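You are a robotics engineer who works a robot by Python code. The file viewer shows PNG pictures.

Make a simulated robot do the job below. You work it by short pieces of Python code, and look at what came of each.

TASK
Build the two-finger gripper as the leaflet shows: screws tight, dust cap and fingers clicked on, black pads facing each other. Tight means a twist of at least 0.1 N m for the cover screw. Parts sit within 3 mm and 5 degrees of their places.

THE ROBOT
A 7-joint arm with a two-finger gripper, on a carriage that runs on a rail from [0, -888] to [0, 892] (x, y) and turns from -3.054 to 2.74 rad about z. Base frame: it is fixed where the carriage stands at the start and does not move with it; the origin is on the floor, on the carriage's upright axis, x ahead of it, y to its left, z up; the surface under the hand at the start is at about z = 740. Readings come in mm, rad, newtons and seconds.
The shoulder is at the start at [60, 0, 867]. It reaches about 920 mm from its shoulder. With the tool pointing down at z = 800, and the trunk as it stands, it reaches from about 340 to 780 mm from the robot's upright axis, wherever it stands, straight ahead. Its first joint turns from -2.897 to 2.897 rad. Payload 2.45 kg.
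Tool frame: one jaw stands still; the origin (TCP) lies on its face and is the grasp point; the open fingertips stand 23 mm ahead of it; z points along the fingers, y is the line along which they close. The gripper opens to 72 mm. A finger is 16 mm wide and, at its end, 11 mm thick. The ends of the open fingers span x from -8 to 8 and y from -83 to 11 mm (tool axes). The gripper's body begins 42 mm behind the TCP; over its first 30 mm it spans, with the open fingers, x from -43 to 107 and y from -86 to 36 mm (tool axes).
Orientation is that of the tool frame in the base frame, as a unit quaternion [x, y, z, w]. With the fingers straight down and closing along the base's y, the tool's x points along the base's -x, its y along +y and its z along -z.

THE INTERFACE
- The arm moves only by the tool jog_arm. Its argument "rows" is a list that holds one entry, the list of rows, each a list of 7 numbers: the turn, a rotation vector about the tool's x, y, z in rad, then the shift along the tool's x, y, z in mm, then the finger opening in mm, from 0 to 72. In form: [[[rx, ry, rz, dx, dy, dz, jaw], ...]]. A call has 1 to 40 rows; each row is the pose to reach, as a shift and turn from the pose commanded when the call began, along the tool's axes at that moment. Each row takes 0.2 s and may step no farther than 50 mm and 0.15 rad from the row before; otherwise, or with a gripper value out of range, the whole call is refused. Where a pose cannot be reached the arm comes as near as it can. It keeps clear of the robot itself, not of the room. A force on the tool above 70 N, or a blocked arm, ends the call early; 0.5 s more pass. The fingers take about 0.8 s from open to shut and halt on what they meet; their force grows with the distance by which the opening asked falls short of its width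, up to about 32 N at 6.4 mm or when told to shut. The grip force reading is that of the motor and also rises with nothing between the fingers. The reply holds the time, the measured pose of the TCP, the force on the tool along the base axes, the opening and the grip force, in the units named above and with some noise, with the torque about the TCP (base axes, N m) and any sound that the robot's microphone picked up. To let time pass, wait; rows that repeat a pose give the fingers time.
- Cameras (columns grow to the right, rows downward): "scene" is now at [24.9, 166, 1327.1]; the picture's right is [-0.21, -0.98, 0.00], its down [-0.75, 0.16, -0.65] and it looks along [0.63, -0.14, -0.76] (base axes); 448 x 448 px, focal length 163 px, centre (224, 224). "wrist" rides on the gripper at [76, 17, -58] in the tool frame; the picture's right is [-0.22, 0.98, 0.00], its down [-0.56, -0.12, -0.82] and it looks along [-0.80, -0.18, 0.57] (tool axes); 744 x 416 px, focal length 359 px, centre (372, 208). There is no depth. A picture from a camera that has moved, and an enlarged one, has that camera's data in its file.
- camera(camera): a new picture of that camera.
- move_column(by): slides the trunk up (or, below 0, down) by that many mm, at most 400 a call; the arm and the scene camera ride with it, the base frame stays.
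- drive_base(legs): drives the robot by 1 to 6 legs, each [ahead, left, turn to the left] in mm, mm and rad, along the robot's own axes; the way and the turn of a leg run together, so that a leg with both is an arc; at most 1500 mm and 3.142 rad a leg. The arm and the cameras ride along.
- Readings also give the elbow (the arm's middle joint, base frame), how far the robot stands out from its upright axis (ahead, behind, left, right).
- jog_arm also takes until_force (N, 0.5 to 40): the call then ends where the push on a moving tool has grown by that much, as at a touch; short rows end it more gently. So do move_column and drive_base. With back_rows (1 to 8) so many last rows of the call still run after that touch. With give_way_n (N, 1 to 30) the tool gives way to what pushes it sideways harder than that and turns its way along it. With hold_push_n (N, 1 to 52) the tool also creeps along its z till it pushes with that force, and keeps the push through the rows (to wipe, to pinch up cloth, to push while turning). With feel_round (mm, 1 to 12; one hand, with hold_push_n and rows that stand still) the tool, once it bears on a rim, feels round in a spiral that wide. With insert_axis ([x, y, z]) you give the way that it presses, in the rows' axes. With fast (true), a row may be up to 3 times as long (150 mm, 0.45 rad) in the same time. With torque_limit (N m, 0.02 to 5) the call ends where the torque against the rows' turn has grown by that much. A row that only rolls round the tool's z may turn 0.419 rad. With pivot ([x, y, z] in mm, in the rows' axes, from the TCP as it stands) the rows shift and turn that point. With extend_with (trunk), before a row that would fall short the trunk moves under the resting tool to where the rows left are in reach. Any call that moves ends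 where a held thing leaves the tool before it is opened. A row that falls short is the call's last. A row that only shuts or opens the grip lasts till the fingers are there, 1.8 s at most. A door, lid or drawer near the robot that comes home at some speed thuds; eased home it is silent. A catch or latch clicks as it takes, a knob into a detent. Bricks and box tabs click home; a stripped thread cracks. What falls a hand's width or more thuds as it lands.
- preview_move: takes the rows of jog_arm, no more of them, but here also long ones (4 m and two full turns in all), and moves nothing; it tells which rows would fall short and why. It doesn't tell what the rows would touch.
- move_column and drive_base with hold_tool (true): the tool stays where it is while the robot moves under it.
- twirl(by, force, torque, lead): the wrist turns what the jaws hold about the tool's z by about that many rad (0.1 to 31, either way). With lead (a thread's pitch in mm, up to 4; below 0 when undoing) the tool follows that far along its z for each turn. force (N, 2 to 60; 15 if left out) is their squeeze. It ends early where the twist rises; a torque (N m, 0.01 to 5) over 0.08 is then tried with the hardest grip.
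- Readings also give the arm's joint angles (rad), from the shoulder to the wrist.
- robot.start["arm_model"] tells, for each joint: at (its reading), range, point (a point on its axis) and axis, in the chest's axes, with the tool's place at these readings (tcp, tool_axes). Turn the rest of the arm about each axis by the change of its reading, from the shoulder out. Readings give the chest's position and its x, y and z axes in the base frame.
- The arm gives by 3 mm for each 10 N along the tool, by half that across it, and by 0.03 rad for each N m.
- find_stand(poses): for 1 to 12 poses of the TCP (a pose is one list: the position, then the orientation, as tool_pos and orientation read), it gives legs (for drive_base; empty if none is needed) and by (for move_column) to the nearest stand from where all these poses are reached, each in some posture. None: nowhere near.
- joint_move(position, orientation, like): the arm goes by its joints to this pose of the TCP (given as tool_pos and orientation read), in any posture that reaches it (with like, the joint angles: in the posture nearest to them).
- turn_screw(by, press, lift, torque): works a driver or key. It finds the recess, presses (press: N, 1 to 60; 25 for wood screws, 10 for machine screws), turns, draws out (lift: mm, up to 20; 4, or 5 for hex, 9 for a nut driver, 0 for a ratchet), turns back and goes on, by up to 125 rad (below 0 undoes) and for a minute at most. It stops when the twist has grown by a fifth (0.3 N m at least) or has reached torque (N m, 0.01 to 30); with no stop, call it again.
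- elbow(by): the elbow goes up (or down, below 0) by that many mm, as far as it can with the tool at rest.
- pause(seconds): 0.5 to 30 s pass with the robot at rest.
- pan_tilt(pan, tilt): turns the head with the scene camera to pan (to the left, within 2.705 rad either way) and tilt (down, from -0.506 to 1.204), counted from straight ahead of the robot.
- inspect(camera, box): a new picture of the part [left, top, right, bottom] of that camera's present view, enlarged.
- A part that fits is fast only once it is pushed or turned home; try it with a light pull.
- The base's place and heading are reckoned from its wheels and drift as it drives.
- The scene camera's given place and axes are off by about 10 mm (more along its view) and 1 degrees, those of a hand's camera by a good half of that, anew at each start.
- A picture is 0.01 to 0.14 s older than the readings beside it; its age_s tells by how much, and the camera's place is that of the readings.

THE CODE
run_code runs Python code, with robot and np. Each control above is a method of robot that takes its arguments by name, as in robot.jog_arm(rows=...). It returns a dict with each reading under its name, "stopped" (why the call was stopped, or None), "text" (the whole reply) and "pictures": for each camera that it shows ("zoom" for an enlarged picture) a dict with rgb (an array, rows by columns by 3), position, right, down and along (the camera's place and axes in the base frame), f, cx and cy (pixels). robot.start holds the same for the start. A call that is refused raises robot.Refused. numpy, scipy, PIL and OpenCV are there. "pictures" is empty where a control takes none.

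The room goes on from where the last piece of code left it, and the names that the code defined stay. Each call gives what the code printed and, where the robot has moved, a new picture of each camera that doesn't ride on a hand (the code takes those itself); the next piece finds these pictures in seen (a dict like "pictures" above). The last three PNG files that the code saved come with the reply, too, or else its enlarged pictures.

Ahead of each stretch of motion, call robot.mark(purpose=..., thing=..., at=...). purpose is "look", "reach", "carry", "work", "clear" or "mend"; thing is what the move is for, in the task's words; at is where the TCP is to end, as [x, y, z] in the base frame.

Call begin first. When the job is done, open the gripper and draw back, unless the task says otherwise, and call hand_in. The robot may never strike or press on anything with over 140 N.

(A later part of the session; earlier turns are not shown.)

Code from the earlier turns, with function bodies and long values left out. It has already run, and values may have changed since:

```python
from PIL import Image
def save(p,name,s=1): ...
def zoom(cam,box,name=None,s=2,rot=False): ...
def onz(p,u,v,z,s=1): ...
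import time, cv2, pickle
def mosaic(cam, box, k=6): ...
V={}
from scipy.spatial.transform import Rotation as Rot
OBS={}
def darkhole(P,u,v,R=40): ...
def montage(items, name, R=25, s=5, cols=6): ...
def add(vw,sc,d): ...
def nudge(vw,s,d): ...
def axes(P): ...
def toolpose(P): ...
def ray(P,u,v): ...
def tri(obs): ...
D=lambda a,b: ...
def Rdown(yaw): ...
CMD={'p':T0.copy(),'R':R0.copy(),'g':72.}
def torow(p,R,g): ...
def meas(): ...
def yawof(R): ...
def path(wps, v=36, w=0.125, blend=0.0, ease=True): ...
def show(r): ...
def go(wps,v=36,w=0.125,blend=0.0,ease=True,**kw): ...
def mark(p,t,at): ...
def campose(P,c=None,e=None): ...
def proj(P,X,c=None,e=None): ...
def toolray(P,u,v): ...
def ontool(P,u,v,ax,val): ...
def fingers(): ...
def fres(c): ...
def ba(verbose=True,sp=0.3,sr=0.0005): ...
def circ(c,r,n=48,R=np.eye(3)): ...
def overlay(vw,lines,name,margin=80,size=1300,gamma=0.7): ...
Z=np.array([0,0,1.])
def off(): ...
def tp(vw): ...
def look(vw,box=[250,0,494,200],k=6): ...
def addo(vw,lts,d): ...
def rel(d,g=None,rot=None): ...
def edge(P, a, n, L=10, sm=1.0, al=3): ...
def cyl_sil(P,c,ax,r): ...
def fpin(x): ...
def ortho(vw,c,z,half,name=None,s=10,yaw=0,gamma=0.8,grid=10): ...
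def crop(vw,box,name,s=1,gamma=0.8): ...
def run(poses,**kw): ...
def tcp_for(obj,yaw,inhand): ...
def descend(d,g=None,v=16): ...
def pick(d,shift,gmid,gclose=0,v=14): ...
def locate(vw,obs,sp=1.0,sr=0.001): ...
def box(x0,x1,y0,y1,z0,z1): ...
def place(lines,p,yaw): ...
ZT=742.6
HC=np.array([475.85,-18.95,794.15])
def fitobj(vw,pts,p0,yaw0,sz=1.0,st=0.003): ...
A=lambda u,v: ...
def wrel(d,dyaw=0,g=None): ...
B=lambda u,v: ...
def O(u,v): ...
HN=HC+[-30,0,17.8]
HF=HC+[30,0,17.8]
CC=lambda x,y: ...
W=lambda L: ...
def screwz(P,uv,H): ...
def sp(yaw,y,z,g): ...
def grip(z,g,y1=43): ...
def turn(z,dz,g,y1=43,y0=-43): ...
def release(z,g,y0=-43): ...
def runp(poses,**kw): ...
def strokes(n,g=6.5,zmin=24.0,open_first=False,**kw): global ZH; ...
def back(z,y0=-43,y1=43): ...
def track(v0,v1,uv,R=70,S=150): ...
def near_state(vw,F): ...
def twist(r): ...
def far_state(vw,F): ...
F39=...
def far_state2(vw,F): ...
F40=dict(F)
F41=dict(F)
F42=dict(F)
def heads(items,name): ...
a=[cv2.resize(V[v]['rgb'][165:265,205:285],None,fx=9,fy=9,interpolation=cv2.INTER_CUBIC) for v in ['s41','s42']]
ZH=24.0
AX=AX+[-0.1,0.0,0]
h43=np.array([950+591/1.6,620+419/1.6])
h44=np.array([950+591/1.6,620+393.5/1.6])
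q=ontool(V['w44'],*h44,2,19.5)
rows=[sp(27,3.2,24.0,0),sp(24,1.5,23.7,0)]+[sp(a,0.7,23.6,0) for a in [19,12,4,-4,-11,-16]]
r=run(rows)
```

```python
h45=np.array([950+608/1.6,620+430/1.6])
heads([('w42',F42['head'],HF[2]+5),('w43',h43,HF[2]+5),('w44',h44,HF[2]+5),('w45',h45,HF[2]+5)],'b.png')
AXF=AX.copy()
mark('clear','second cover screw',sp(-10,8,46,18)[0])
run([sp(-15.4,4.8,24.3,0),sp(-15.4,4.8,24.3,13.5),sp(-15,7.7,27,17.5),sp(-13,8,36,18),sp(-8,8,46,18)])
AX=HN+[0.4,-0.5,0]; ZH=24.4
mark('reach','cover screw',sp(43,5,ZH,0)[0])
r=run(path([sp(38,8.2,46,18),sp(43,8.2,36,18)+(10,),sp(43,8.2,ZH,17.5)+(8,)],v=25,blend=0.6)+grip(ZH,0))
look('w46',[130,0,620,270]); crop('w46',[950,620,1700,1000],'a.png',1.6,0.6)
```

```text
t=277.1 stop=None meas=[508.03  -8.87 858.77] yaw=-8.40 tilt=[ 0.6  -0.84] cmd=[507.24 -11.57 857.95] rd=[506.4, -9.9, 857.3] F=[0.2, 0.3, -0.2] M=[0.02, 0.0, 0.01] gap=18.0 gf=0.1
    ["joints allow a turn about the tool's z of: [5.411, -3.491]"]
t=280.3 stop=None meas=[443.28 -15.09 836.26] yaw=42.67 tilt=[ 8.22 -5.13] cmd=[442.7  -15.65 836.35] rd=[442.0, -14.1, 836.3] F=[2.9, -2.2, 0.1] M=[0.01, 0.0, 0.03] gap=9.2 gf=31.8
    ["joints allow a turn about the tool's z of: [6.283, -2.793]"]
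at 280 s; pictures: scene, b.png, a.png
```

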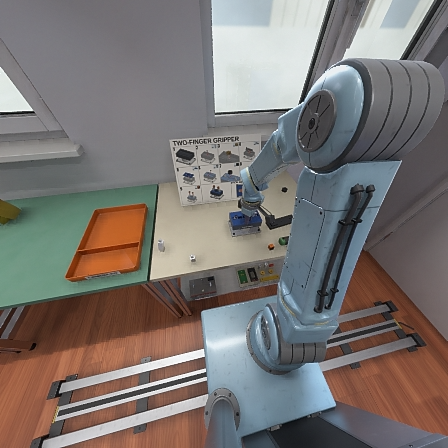

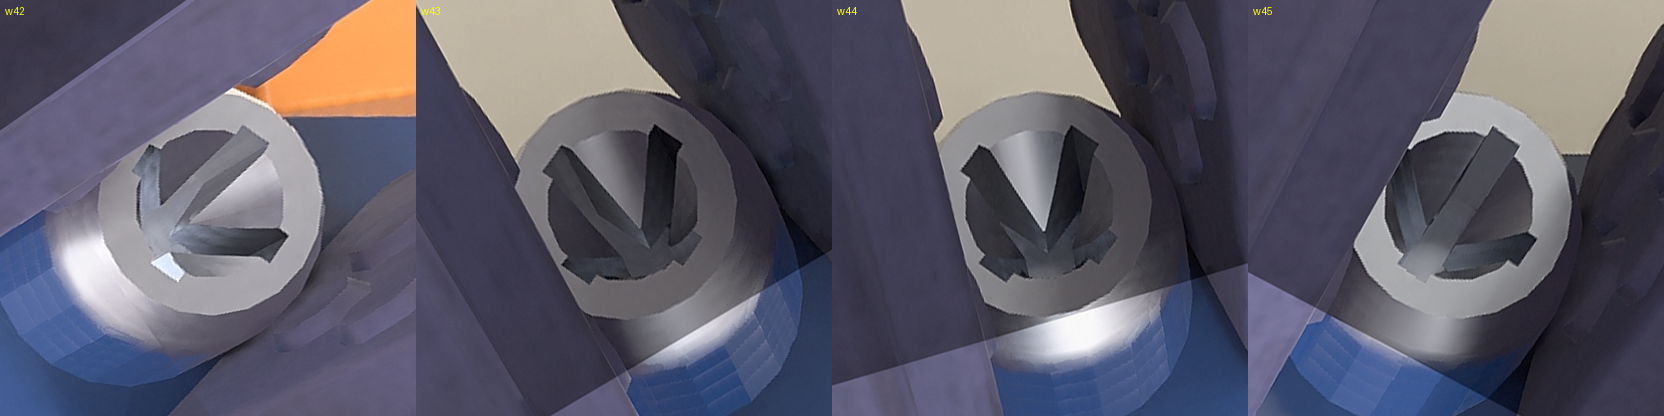

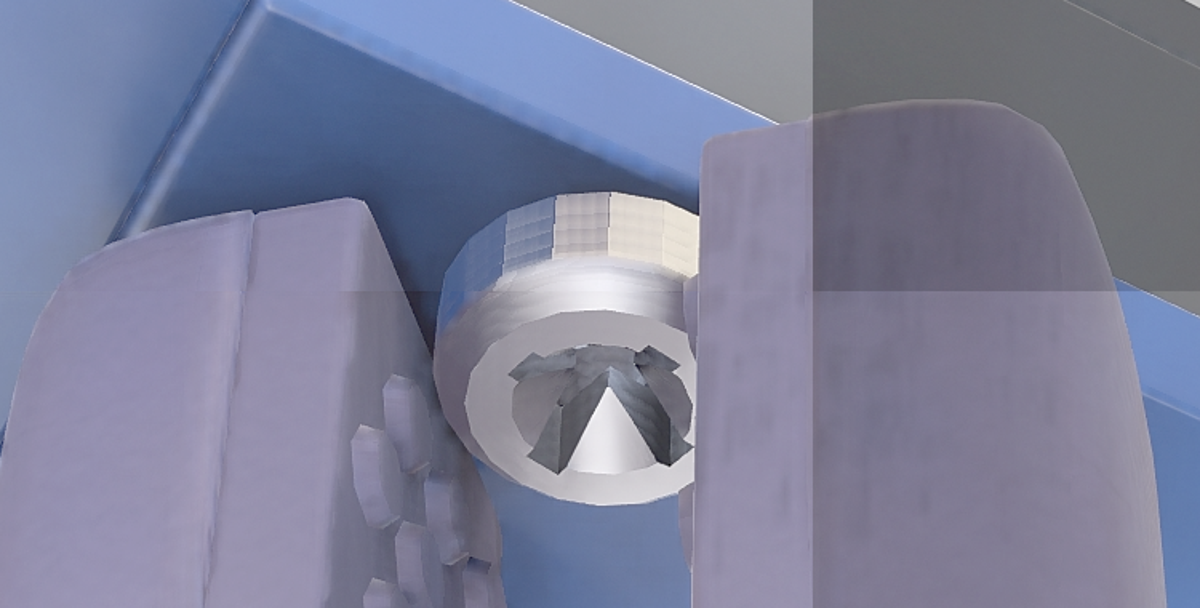

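```python
mark('work','cover screw',sp(-25,4.6,ZH,0)[0])
rows=[sp(38,4.5,24.2,0),sp(28,3.2,23.9,0),sp(18,1.6,23.7,0)]+[sp(a,0.7,23.6,0) for a in [9,1,-7,-14,-20,-25]]
r=run(rows); print('twist',twist(r),'F tool',np.array(r['force'])@CMD['R'])
look('w47',[130,0,620,270]); crop('w47',[950,620,1700,1000],'a.png',1.6,0.6)
```

```text
t=282.4 stop=None meas=[445.36 -15.39 838.2 ] yaw=-24.74 tilt=[ 7.77 -2.5 ] cmd=[446.55 -18.82 835.55] rd=[446.5, -12.1, 836.5] F=[3.1, 9.8, 4.2] M=[0.19, 0.0, 0.04] gap=9.0 gf=31.6
    ["joints allow a turn about the tool's z of: [5.236, -4.014]"]
twist 0.046 F tool [ 1.33 10.19 -4.2 ]
at 282 s; pictures: scene, a.png
```

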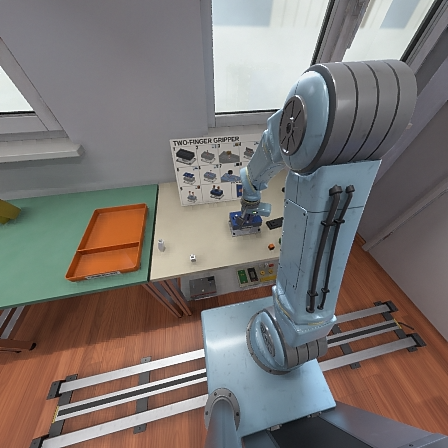

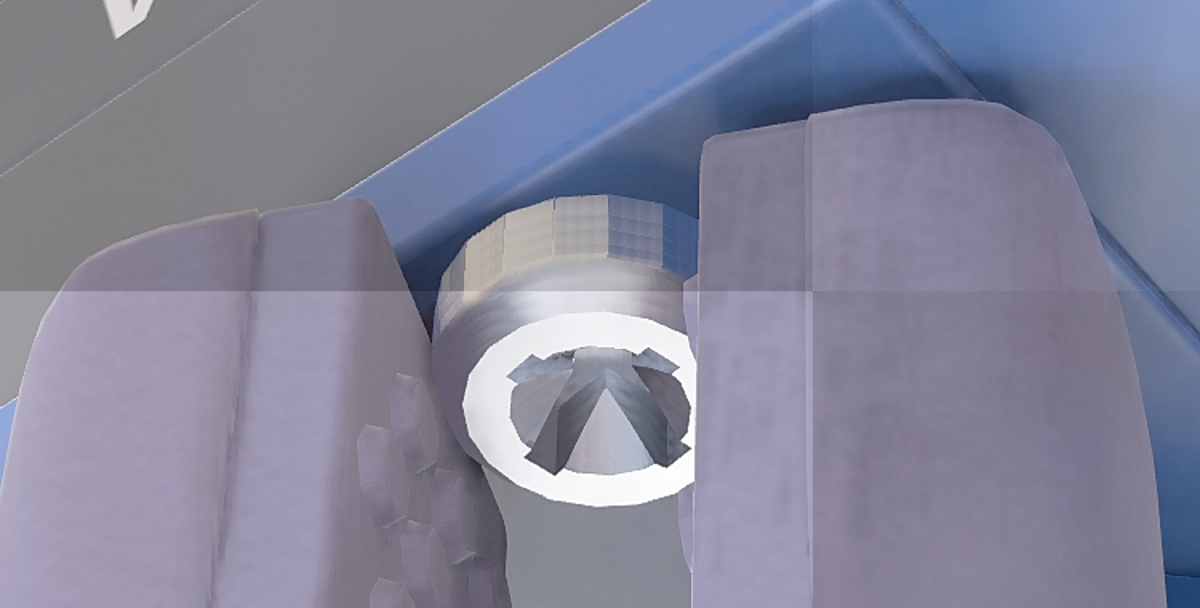

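```python
def firm(): return [sp(38,4.5,24.1,0),sp(28,3.2,23.8,0),sp(18,1.6,23.6,0)]+[sp(a,0.7,23.5,0) for a in [9,1,-7,-14,-20,-25]]
r=run([sp(-33,2.6,23.8,0),sp(-40,4.0,24.0,0),sp(-43,5,24.2,0),sp(-43,5,24.2,13.5)]+back(24.6)+grip(24.0,0))
look('w48',[130,0,620,270]); crop('w48',[950,620,1700,1000],'a.png',1.6,0.6)
r=run(firm()); print('twist',twist(r),'F tool',np.array(r['force'])@CMD['R'])
look('w49',[130,0,620,270]); crop('w49',[950,620,1700,1000],'b.png',1.6,0.6)
```

```text
t=286.0 stop=None meas=[443.84 -14.35 835.59] yaw=43.11 tilt=[ 4.17 -4.76] cmd=[442.7  -15.65 835.95] rd=[441.1, -14.3, 834.7] F=[1.9, -1.6, 0.1] M=[0.01, -0.03, 0.08] gap=9.4 gf=31.0
    ["joints allow a turn about the tool's z of: [6.283, -2.793]"]
t=288.2 stop=None meas=[447.36 -13.45 835.87] yaw=-24.83 tilt=[5.56 1.52] cmd=[446.55 -18.82 835.45] rd=[445.5, -12.6, 834.3] F=[3.9, 12.5, 0.8] M=[0.24, -0.09, 0.05] gap=9.4 gf=31.7
    ["joints allow a turn about the tool's z of: [5.236, -4.014]"]
twist 0.058 F tool [ 1.75 12.98 -0.8 ]
at 288 s; pictures: scene, a.png, b.png
```

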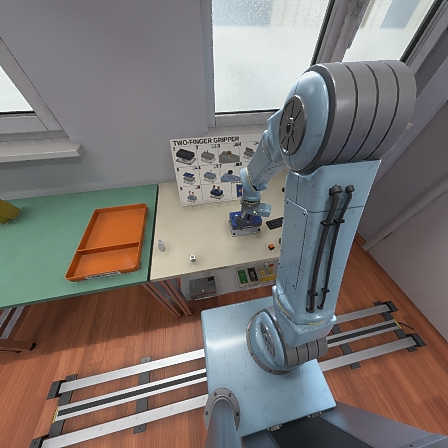

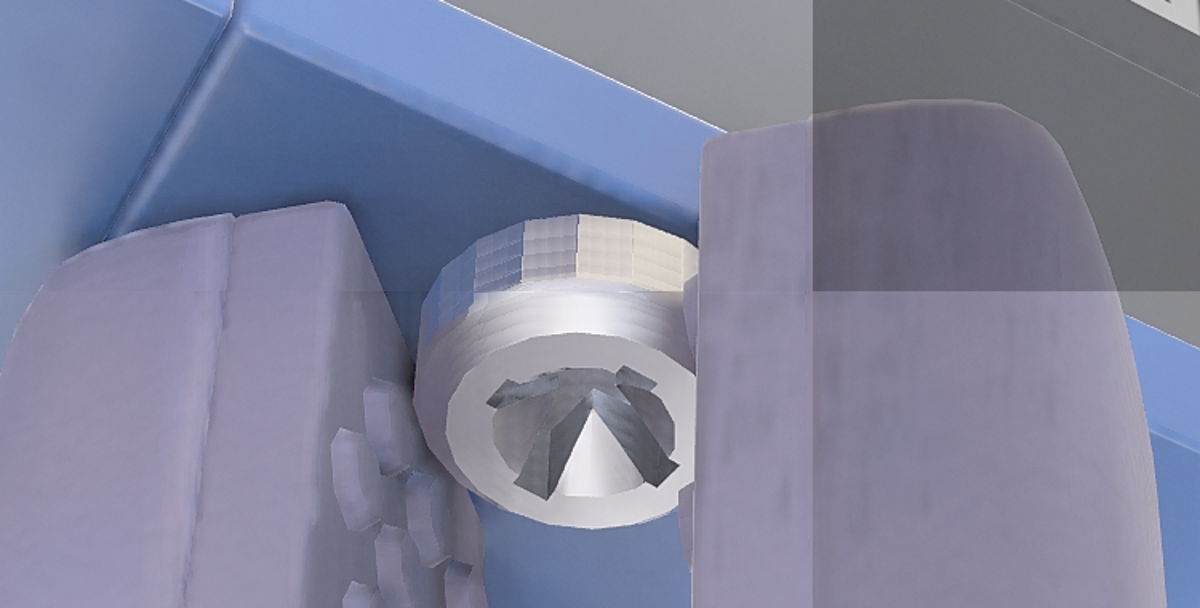

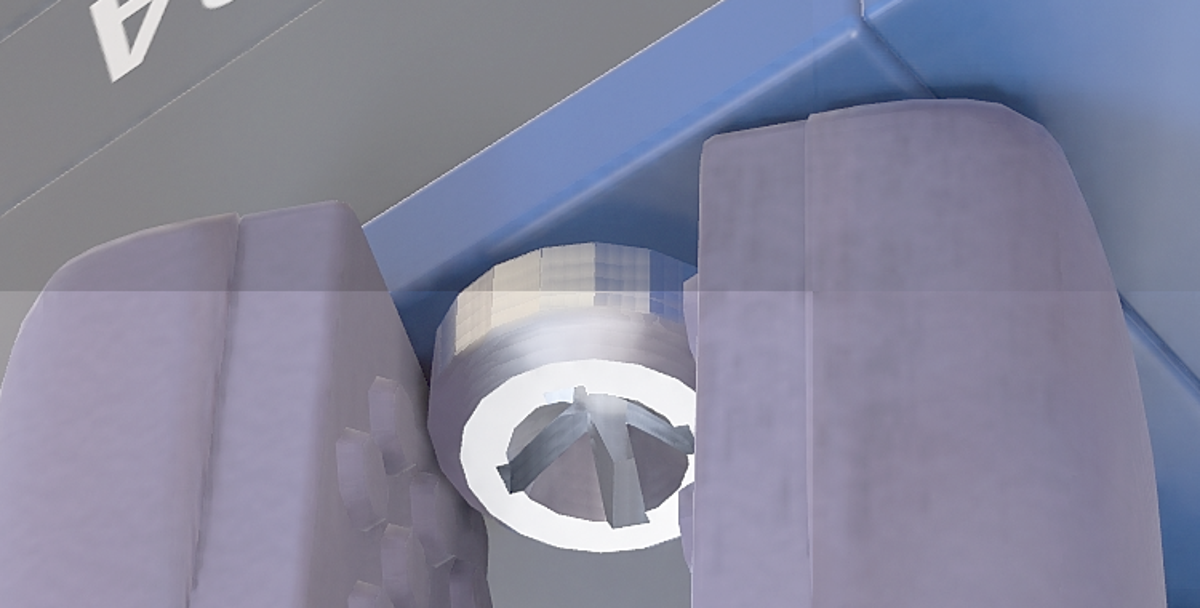

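```python
r=run([sp(a,0.7,23.5,0) for a in [-29,-34,-39,-43]],torque_limit=0.11); print('twist',twist(r),'F tool',np.array(r['force'])@CMD['R'])
look('w50',[130,0,620,270]); crop('w50',[950,620,1700,1000],'b.png',1.6,0.6)
h48=np.array([950+583/1.6,620+431/1.6]); h49=np.array([950+598/1.6,620+456/1.6])
heads([('w48',h48,HF[2]+5),('w49',h49,HF[2]+5),('w50',h49,HF[2]+5)],'a.png')
CAP=[circ([0,0,0],15),circ([0,0,12],15),circ([0,0,13.5],13.8)]
cap=tri([('w0',(303/.6,636/.6)),('s0',(1213/1.5,80/1.5))]); print(cap)
overlay('w0',place(CAP,[cap[0],cap[1],ZT],0),'c.png',20,800,0.45)
```

```text
t=289.3 stop=None meas=[448.6  -14.96 835.72] yaw=-42.93 tilt=[10.96  2.61] cmd=[446.73 -18.94 835.45] rd=[447.4, -13.3, 834.8] F=[5.3, 9.1, -0.3] M=[0.16, -0.11, 0.11] gap=9.1 gf=32.5
    ["joints allow a turn about the tool's z of: [4.887, -4.189]"]
twist 0.121 F tool [ 2.33 10.27  0.3 ]
[ 678.1  -304.97  762.66]
c.png w0 origin 432 946 scale 4.3243
at 289 s; pictures: scene, b.png, a.png, c.png
```

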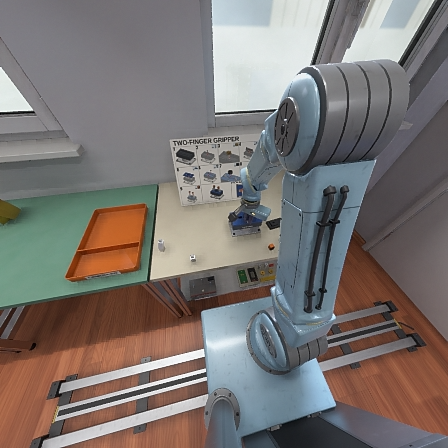

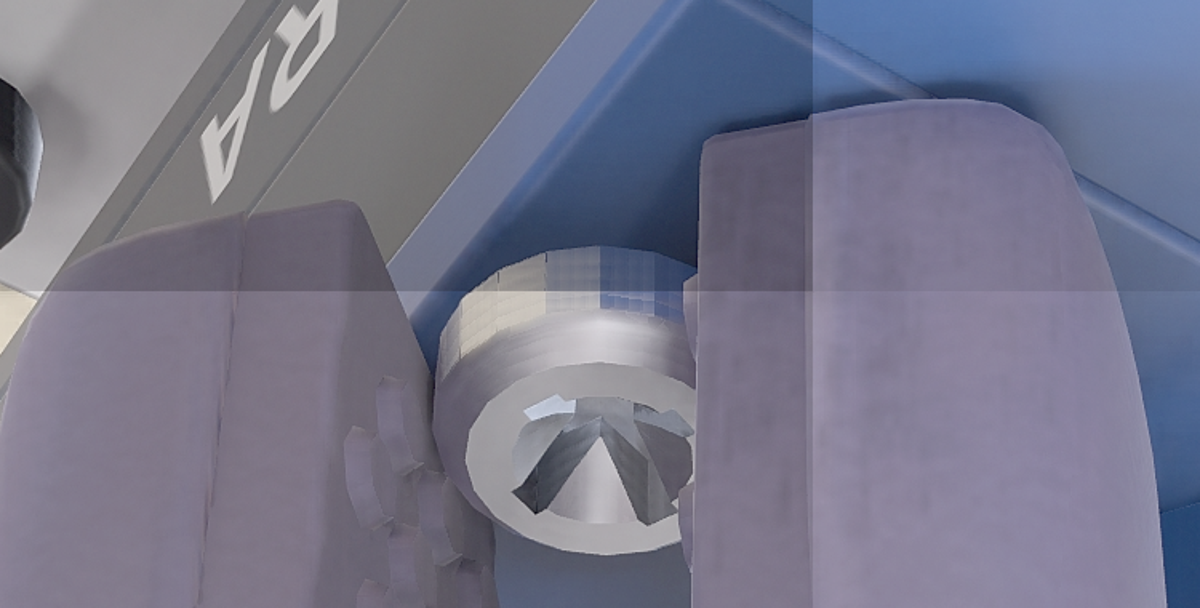

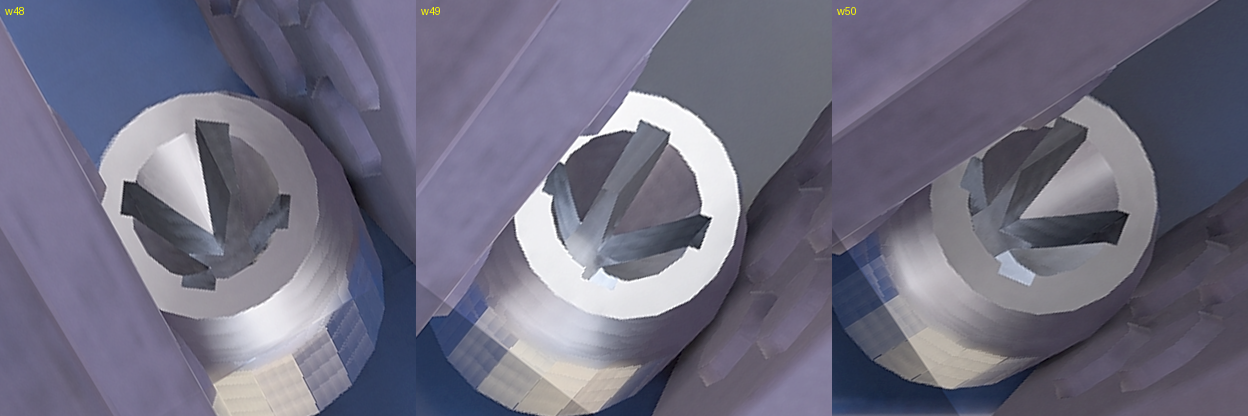

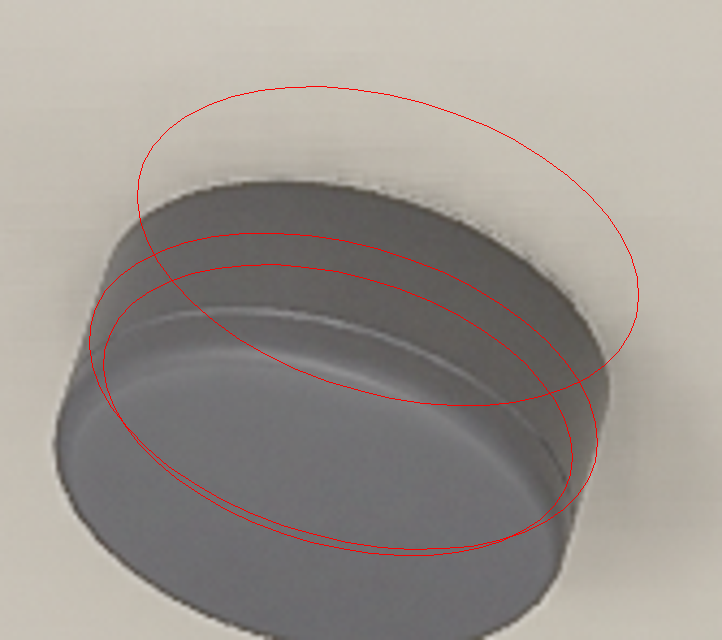

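```python
for i in range(2):
    r=robot.pause(seconds=0.5); print(r['moment'],r['mean force'],twist(r),[k for k in r if k not in robot.start])
V['s50']=mosaic('scene',[150,180,330,275],6)
for k in ['Bnl','Bnr','Hnl']: 
    uv,m=track('s0','s50',OBS[('s0',k)],14,24); print(k,uv-OBS[('s0',k)],m)
cap=onz(V['w0'],432+308/4.3243,946+505/4.3243,ZT+14); print(cap,onz(V['s0'],1213,81,ZT+14,1.5))
CAP=[circ([0,0,0],15),circ([0,0,10.5],15),circ([0,0,13.3],15),circ([0,0,14],14.3)]
cap=np.array([cap[0],cap[1],ZT])
overlay('w0',place(CAP,cap,0),'c.png',20,600,0.45); overlay('w6',place(CAP,cap,0),'b.png',40,600,0.45)
```

```text
[0.19, -0.15, 0.08] [5.26, 9.76, -0.21] 0.093 ['mean force']
[0.2, -0.06, 0.05] [5.21, 9.43, 0.56] 0.063 ['mean force']
Bnl [0. 0.] 0.9268314838409424
Bnr [1. 0.] 0.9347912669181824
Hnl [-1. -2.] 0.8357064127922058
[ 685.19 -311.21  756.6 ] [ 684.32 -309.82  756.6 ]
c.png w0 origin 425 967 scale 3.2215
b.png w6 origin 867 1305 scale 1.5238
at 290 s; pictures: scene, c.png, b.png
```

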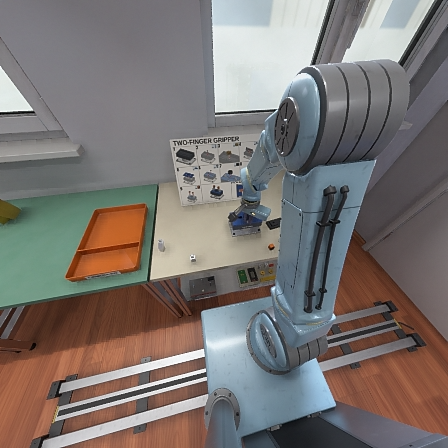

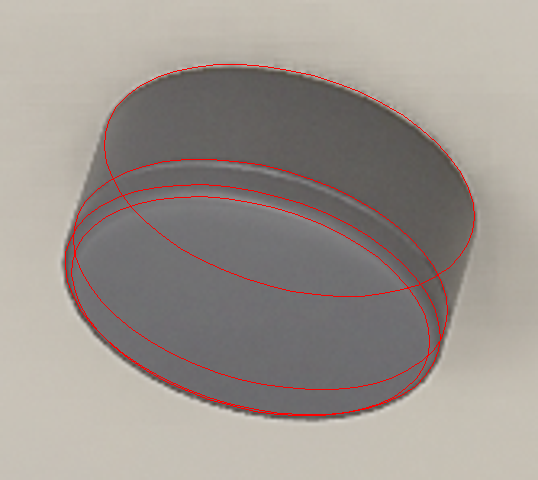

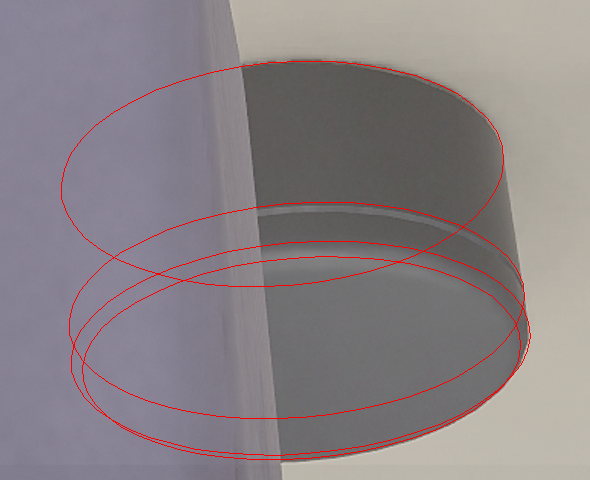

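```python
r=run([sp(-43,4.8,24.2,0),sp(-43,4.8,24.2,13.5),sp(-43,7.7,24.6,17)]+[sp(a,8,24.6,17) for a in [-33,-20,-7,6,16]]+grip(23.7,0,16))
r=run([sp(15,2.5,23.5,0),sp(13,0,23.3,0),sp(10,-2.2,23.2,0)]+[sp(a,-3,23.2,0) for a in [5,-1,-7,-13,-19,-25,-31,-36]],torque_limit=0.135); print('twist',twist(r),'F tool',np.array(r['force'])@CMD['R'])
look('w51',[130,0,620,270]); crop('w51',[950,620,1700,1000],'b.png',1.6,0.6)
```

```text
t=293.0 stop=None meas=[443.9  -14.05 835.47] yaw=15.98 tilt=[ 6.13 -2.11] cmd=[444.82 -14.45 835.65] rd=[443.9, -13.3, 834.8] F=[1.0, -1.1, 0.5] M=[0.06, 0.02, -0.01] gap=9.8 gf=32.2
    ["joints allow a turn about the tool's z of: [5.934, -3.316]"]
t=295.1 stop=stopped in row 5: the torque grew by the amount asked; the commanded pose is now the measured one meas=[444.73 -13.15 836.13] yaw=7.18 tilt=[-5.14 10.52] cmd=[444.49 -21.88 835.15] rd=[443.6, -14.3, 834.9] F=[0.3, 3.2, 1.5] M=[0.05, 0.0, -0.03] gap=8.7 gf=31.9
    ["joints allow a turn about the tool's z of: [5.76, -3.316]", 'stopped in row 5: the torque grew by the amount asked; the commanded pose is now the measured one']
   CMD-> [444.82 -14.45 835.65] 15.000000000000002
twist -0.035 F tool [-1.12  3.01 -1.5 ]
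at 295 s; pictures: scene, b.png
```

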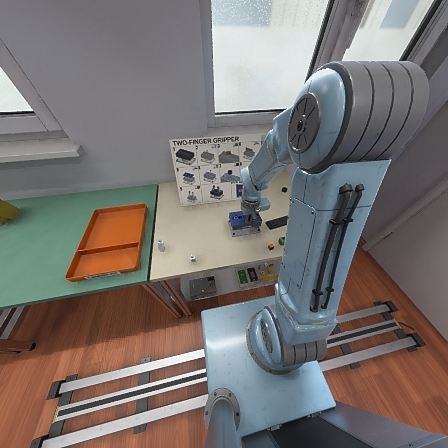

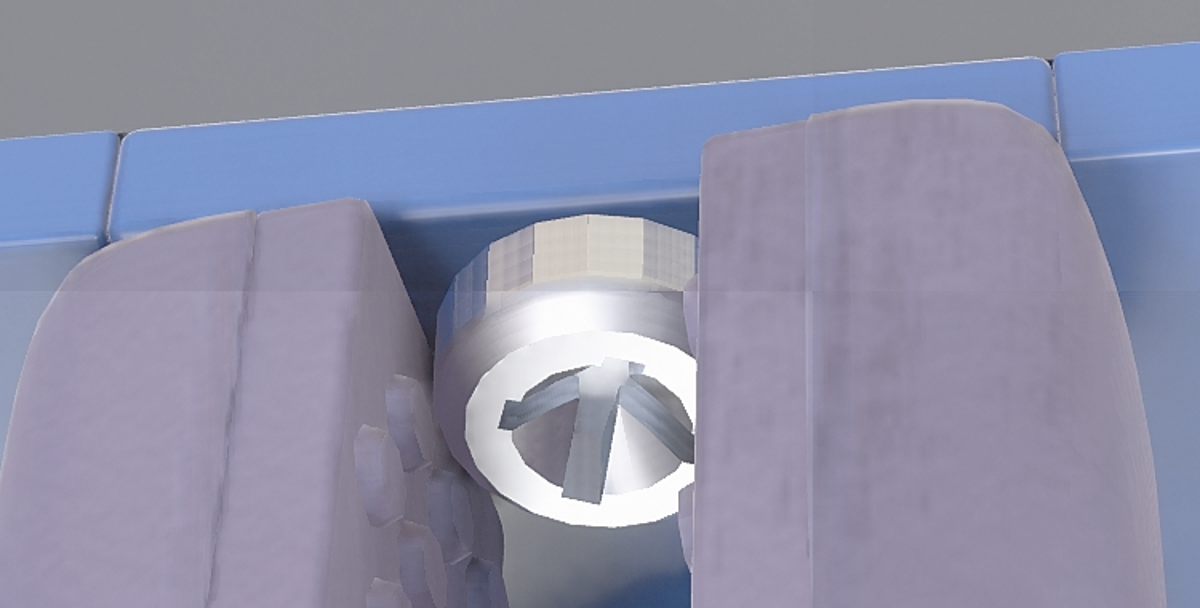

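```python
p,R=meas(); CMD.update(p=p+[0,-1.0,-0.3],R=R,g=0); OFF=np.zeros(3)
def sync(k=0.4,kp=None):
    p,R=meas(); dv=Rot.from_matrix(R@CMD['R'].T).as_rotvec()
    CMD['R']=Rot.from_rotvec(k*dv).as_matrix()@CMD['R']; CMD['p']=CMD['p']+(k if kp is None else kp)*(p-CMD['p'])
yk=-10
gp=tcp_for(cap,yk,[0,-14.6,26]); hov=tcp_for(cap,yk,[0,-18,52])
print(robot.preview_move(rows=[[torow(hov,Rdown(yk),40),torow(gp-5*Z,Rdown(yk),40)]])['text'])
mark('clear','cover screw',CMD['p']+30*Z)
p0=CMD['p'].copy(); Yv=CMD['R'][:,1]
run([rel([0,0.5,0],13.5),(p0+3*Yv+3*Z,Rdown(7),18),(p0+3.3*Yv+14*Z,Rdown(7),20),(p0+3*Yv+30*Z,Rdown(6),22)]); sync(0.5)
mark('reach','dust cap',gp)
r=go([([520,-110,862],0,34),(hov+[-8,10,22],yk,41),(hov,yk,41,18)],blend=0.9); sync(0.33)
look('w52',[180,0,424,200])
lts=overlay('w52',place(CAP,cap,0),'b.png',100,1100,0.45)
```

```text
every row is in reach
t=296.9 stop=None meas=[444.06 -12.2  866.19] yaw=5.90 tilt=[0.24 3.35] cmd=[444.36 -11.18 865.86] rd=[443.2, -11.0, 865.6] F=[0.4, -0.2, 0.1] M=[0.0, 0.01, -0.01] gap=22.9 gf=0.1
    ["joints allow a turn about the tool's z of: [5.76, -3.316]"]
t=300.1 stop=None meas=[ 687.55 -294.08  795.08] yaw=-10.12 tilt=[-3.03  0.2 ] cmd=[ 688.32 -293.49  794.6 ] rd=[686.8, -294.5, 793.5] F=[-0.5, 0.1, 0.5] M=[-0.01, 0.04, 0.03] gap=39.6 gf=0.1
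    ["joints allow a turn about the tool's z of: [4.887, -2.443]"]
b.png w52 origin 452 201 scale 1.1503
at 300 s; pictures: scene, b.png
```

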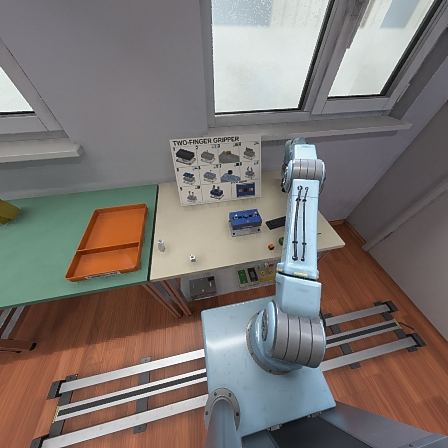

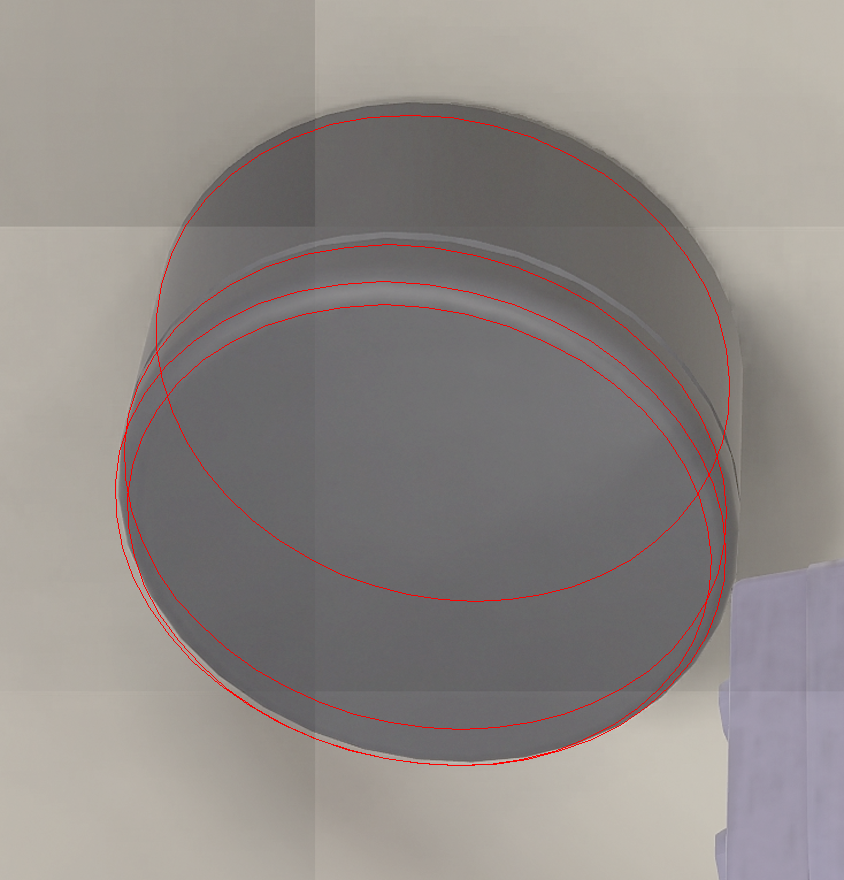

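```python
CAP=[circ([0,0,0],15.3),circ([0,0,10.6],15.3),circ([0,0,14],14.3)]
T,R=tp('w52'); d=(cap-T)@Rdown(yk)+[0.35,0.3,0]; print(d)
def pick2(yaw,d,ydesc,yfin,zfin,gmid,v=14):
    R=Rdown(yaw); obj=CMD['p']+R@np.array(d,float); f=lambda y,z,g:(obj-R@[0,y,z],R,g); g=CMD['g']
    return run(path([f(ydesc,zfin+0.55*(d[2]-zfin),g),f(ydesc,zfin,g)],v=v)+[f(yfin,zfin,gmid),f(yfin,zfin,0)])
r=pick2(yk,d,-17.2,-15.1,26.3,35)
look('w53',[180,0,424,230])
if 28<r['finger_gap']<32:
    BT=HC+[0.05,-0.1,29.4]
    mark('carry','dust cap',tcp_for(BT-10.6*Z,0,[0,-14.8,26]))
    hov=tcp_for(BT+8*Z,0,[0,-14.8,26]); p0=CMD['p'].copy()
    r=go([(p0+25*Z,None,None,20),(p0+[-60,85,88],-7,None),(hov+[10,-15,14],0,None),(hov,0,None,16)],blend=0.8); sync(0.25)
    look('w54',[0,0,620,270]); save(V['w54'],'b.png',0.45)
save(V['w53'],'a.png',0.45)
```

```text
[ -0.3  -16.98  52.48]
t=302.2 stop=None meas=[ 689.27 -297.22  768.91] yaw=-10.08 tilt=[ 3.68 -1.42] cmd=[ 688.04 -295.59  768.58] rd=[686.5, -294.6, 769.0] F=[0.5, -0.7, 0.6] M=[0.01, -0.01, -0.03] gap=29.6 gf=32.0
    ["joints allow a turn about the tool's z of: [4.363, -2.443]"]
t=305.6 stop=None meas=[477.03  -4.09 855.8 ] yaw=0.05 tilt=[ 5.55 -4.3 ] cmd=[475.9   -4.25 857.55] rd=[473.9, -3.3, 854.3] F=[-0.2, 0.5, -0.5] M=[-0.02, 0.01, -0.02] gap=29.6 gf=31.4
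    ["joints allow a turn about the tool's z of: [5.585, -3.491]"]
at 306 s; pictures: scene, b.png, a.png
```

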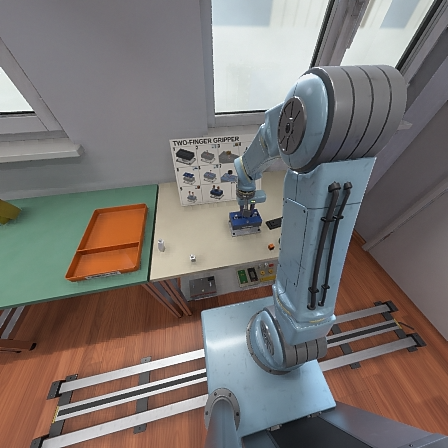

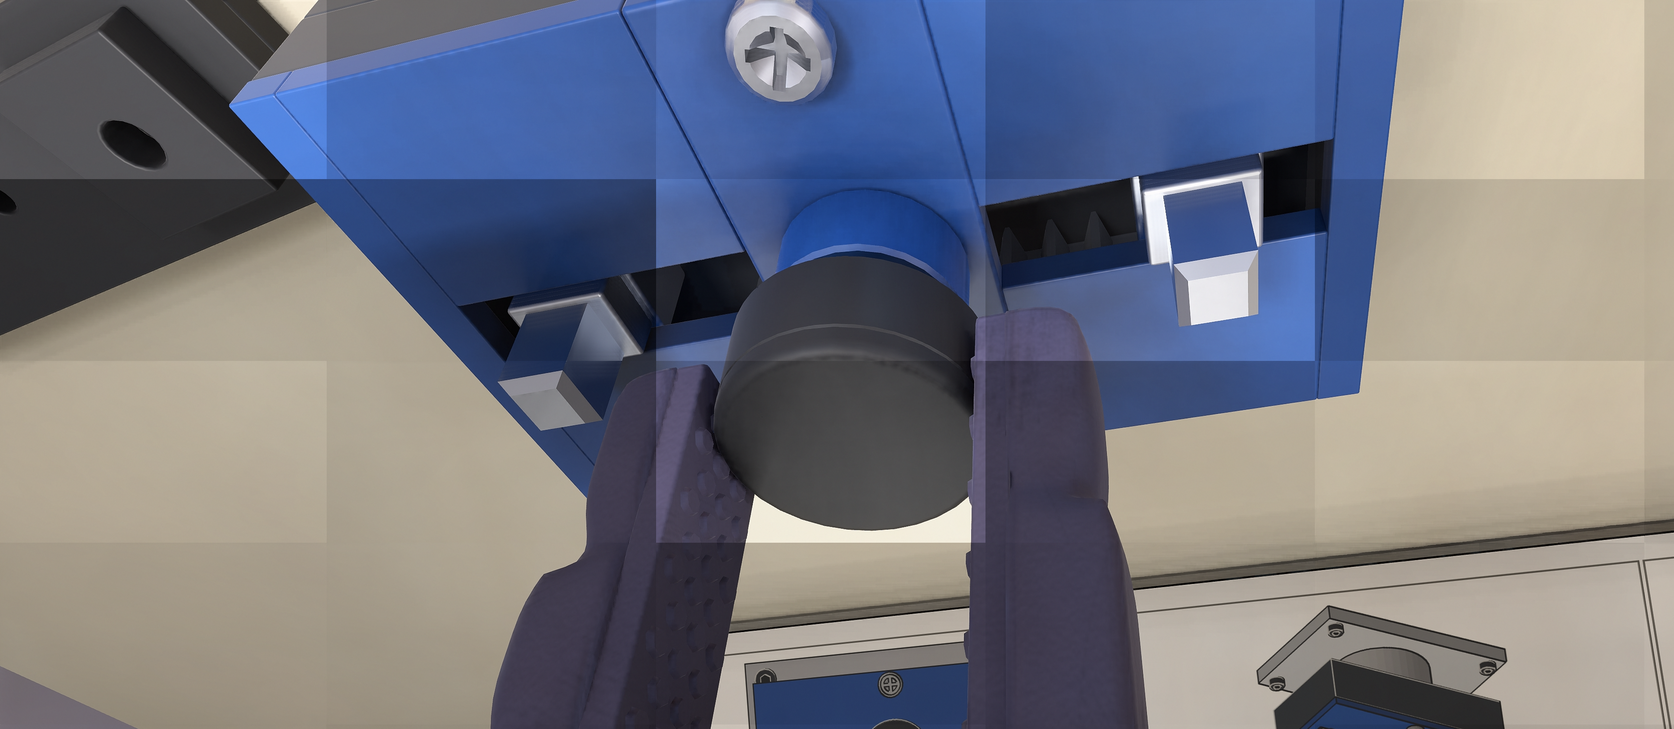

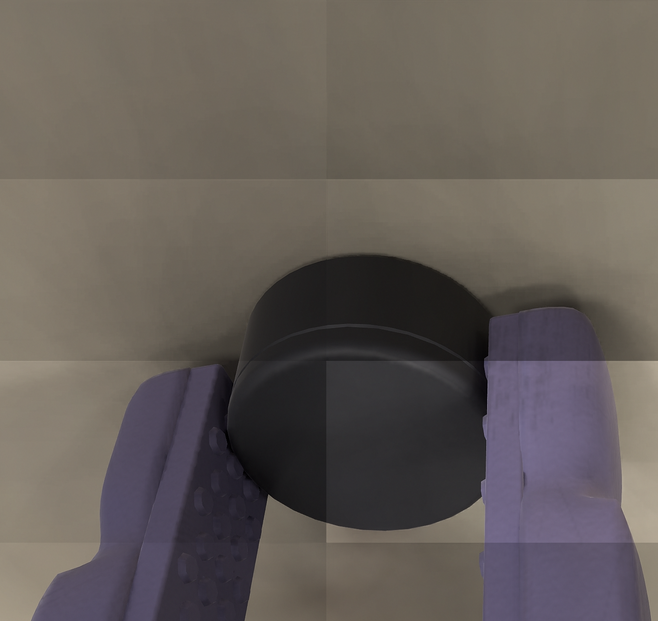

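```python
s_=0.45; P=V['w54']; T,R=tp('w54')
p,Ro=fitobj('w54',[((-61.8,35.85,4),A(228,104)),((61.8,-35.85,4),A(1360,393)),((56,6,4),A(1333,139)),((-56,6,4),A(458,306)),((0,30,8.2),A(779,58))],HC+14.5*Z,90,3,0.001)
bt=(p+Ro@[0,0,15.1]-T)@R; print('cover',p-HC,'boss top in tool',bt)
print('posts',onz(P,*A(1218,299),p[2]-14.6+33.4)-p,onz(P,*A(548,409),p[2]-14.6+33.4)-p)
q=np.array([0.0,-14.6,26.3])
lts=overlay('w54',place(CAP,W(q),R@np.diag([1,-1,-1.]))+place([circ([0,0,4],12),circ([0,0,14.5],12)],p,Ro),'a.png',40,1300,0.5)
```

```text
obj [476.19 -18.44 808.9 ] tilt mrad [-0.38  0.09] yaw 90.11 res [ 1.97  0.52 -3.26 -1.13  4.29  2.62 -0.03  1.04 -3.37 -2.82]
cover [ 0.34  0.51 14.75] boss top in tool [  1.03 -14.21  31.85]
posts [ 0.94 41.   18.8 ] [  0.99 -42.79  18.8 ]
a.png w54 origin 1553 372 scale 1.215
at 306 s; pictures: a.png
```

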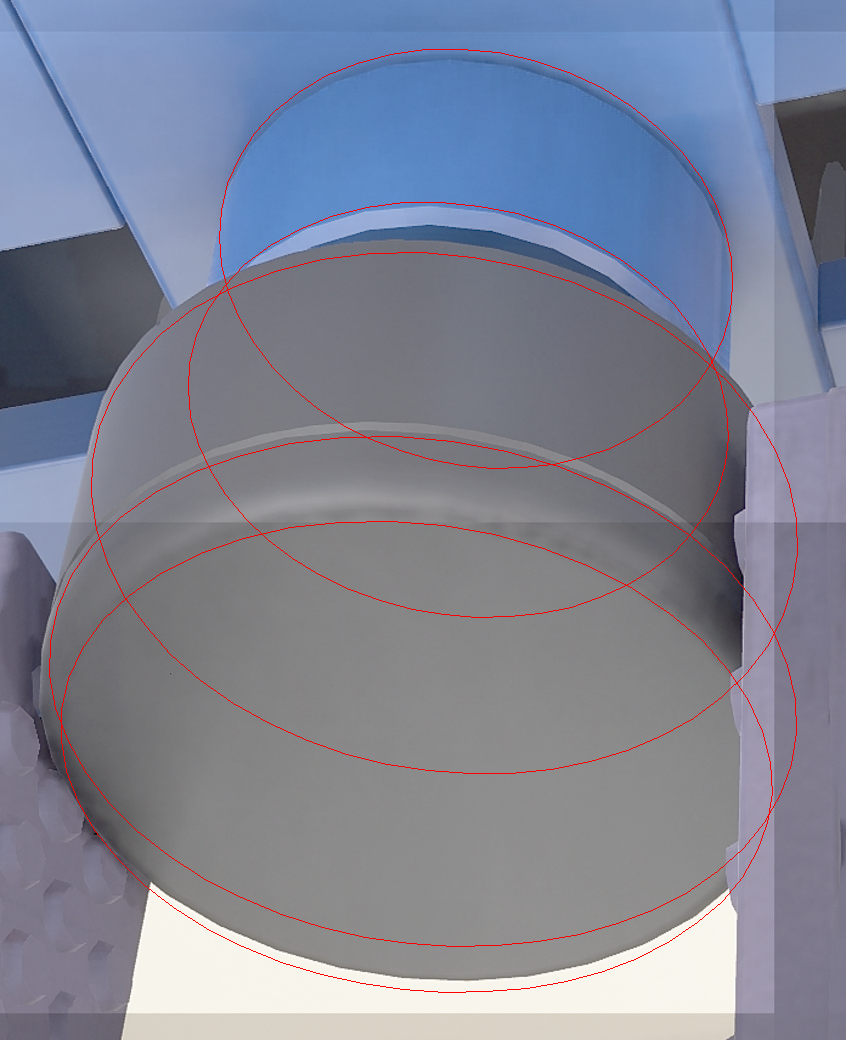

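```python
def vrel(d,yaw,g=None):
    R=Rdown(yaw); return (CMD['p']+R@np.array(d,float),R,CMD['g'] if g is None else g)
r=run([vrel([0,0.5,z],0) for z in [1.5,3.5,5.5,7.5,9.5,11.5,13.5,15.5,17,18.5,20]],until_force=7)
look('w55',[130,0,620,270]); save(V['w55'],'b.png',0.45)
```

```text
t=307.4 stop=stopped in row 6: the force on the tool changed by as much as was asked; the commanded pose now lies on the row's line, as far along as the tool got meas=[476.44  -5.05 850.18] yaw=-0.01 tilt=[ 4.12 -4.08] cmd=[476.18  -3.71 837.11] rd=[475.6, -3.7, 849.0] F=[-0.2, 1.3, 0.4] M=[-0.02, 0.02, -0.03] gap=29.6 gf=32.0
    ["joints allow a turn about the tool's z of: [5.585, -3.491]", "stopped in row 6: the force on the tool changed by as much as was asked; the commanded pose now lies on the row's line, as far along as the tool got"]
   CMD-> [476.18  -3.71 850.18] -0.0
at 307 s; pictures: scene, b.png
```

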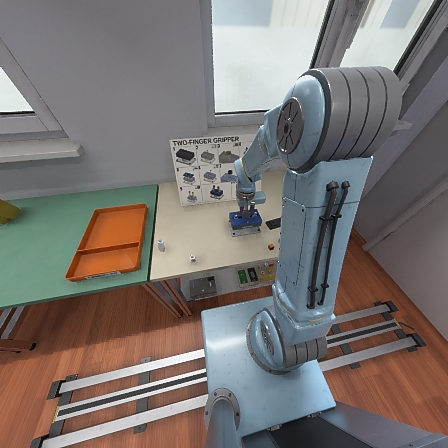

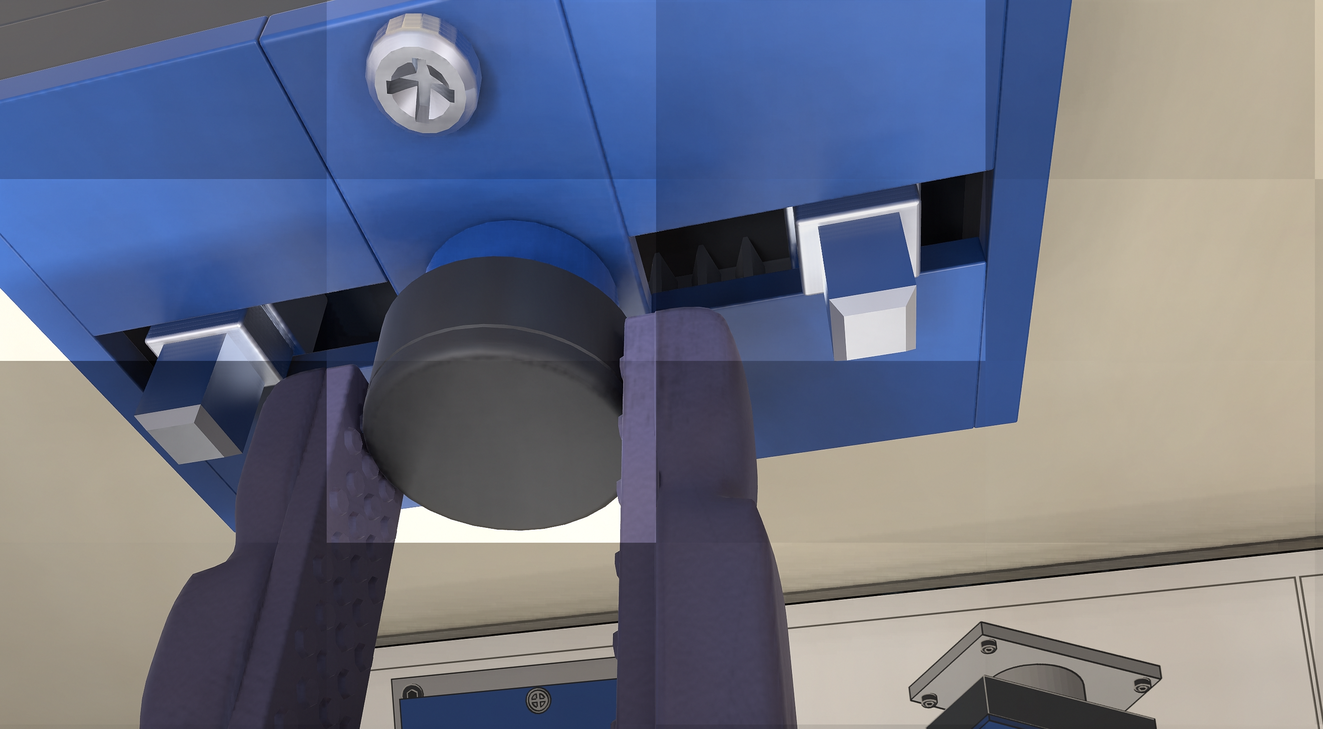

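```python
P=V['w55']; T,R=tp('w55')
p,Ro=fitobj('w55',[((-14.7,35.85,4),A(259,42)),((61.8,-35.85,4),A(1018,422)),((56,6,4),A(994,169)),((-56,6,4),A(94,336)),((0,30,8.2),A(420.5,90))],HC+14.5*Z,90,3,0.001)
bt=(p+Ro@[0,0,15.1]-T)@R; print('cover',p-HC,'boss top in tool',bt)
q=np.array([0.7,-14.75,26.3])
lts=overlay('w55',place(CAP,W(q),R@np.diag([1,-1,-1.]))+place([circ([0,0,4],12)],p,Ro),'a.png',40,1300,0.5)
```

```text
obj [475.73 -19.32 808.97] tilt mrad [0.01 0.29] yaw 90.22 res [ 1.06 -3.74 -1.93 -1.1   1.14  3.03  2.46  4.36 -2.59 -1.49]
cover [-0.12 -0.37 14.82] boss top in tool [  0.81 -14.17  26.17]
a.png w55 origin 764 442 scale 1.335
at 307 s; pictures: a.png
```

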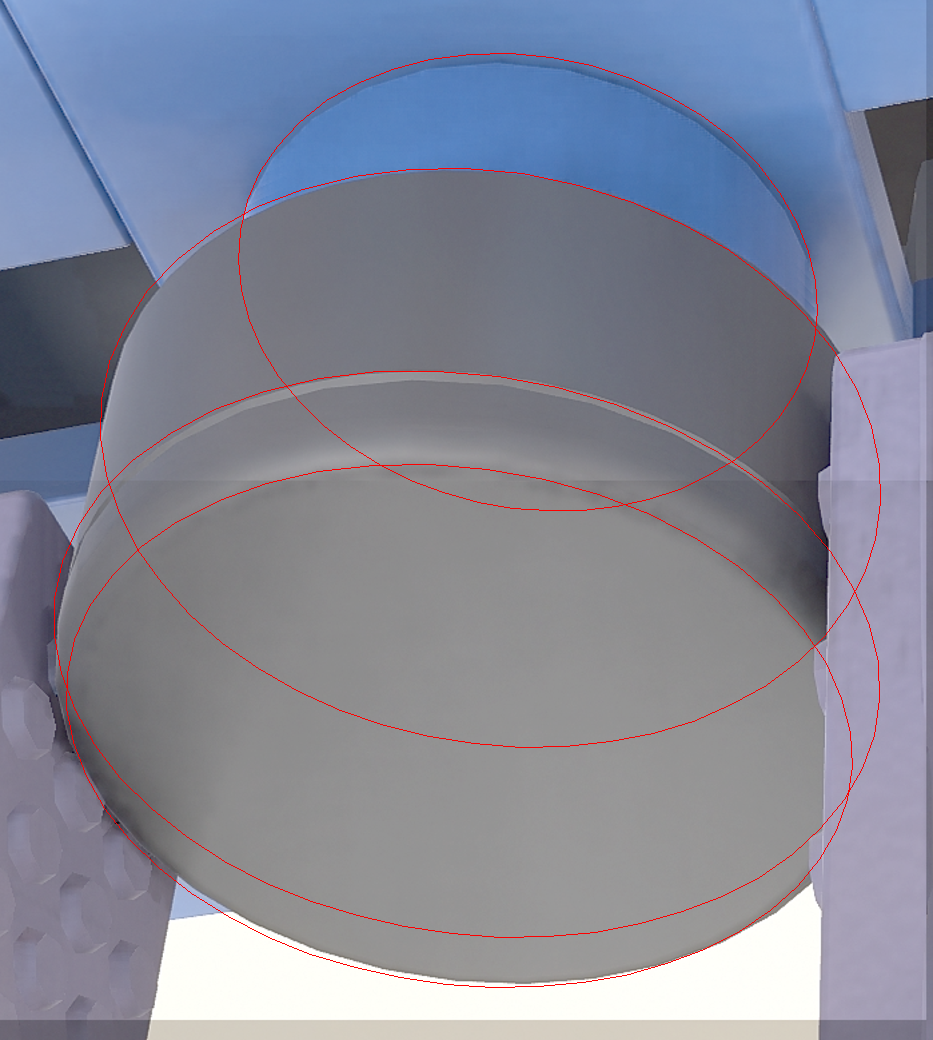

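```python
mark('work','dust cap',CMD['p']-10.6*Z)
r=run([rel([0,0,0])]*3,hold_push_n=20,feel_round=2)
look('w56',[130,0,620,270]); save(V['w56'],'b.png',0.45)
```

```text
t=317.4 stop=stopped in row 3: it sank and bears again, or is held from two sides; the commanded pose is now the measured one meas=[476.94  -3.11 838.1 ] yaw=-2.15 tilt=[ -6.42 -37.5 ] cmd=[476.18  -3.71 850.18] rd=[475.4, -2.9, 837.9] F=[-3.1, 1.3, 0.6] M=[-0.11, 0.04, -0.06] gap=29.6 gf=31.8
    ['mean force: [-1.49, -0.25, 7.91]', "joints allow a turn about the tool's z of: [5.585, -3.491]", 'the tool went since the first touch: [0.4, 0.6, -2.0]', 'heard: snap', 'stopped in row 3: it sank and bears again, or is held from two sides; the commanded pose is now the measured one']
at 317 s; pictures: scene, b.png
```

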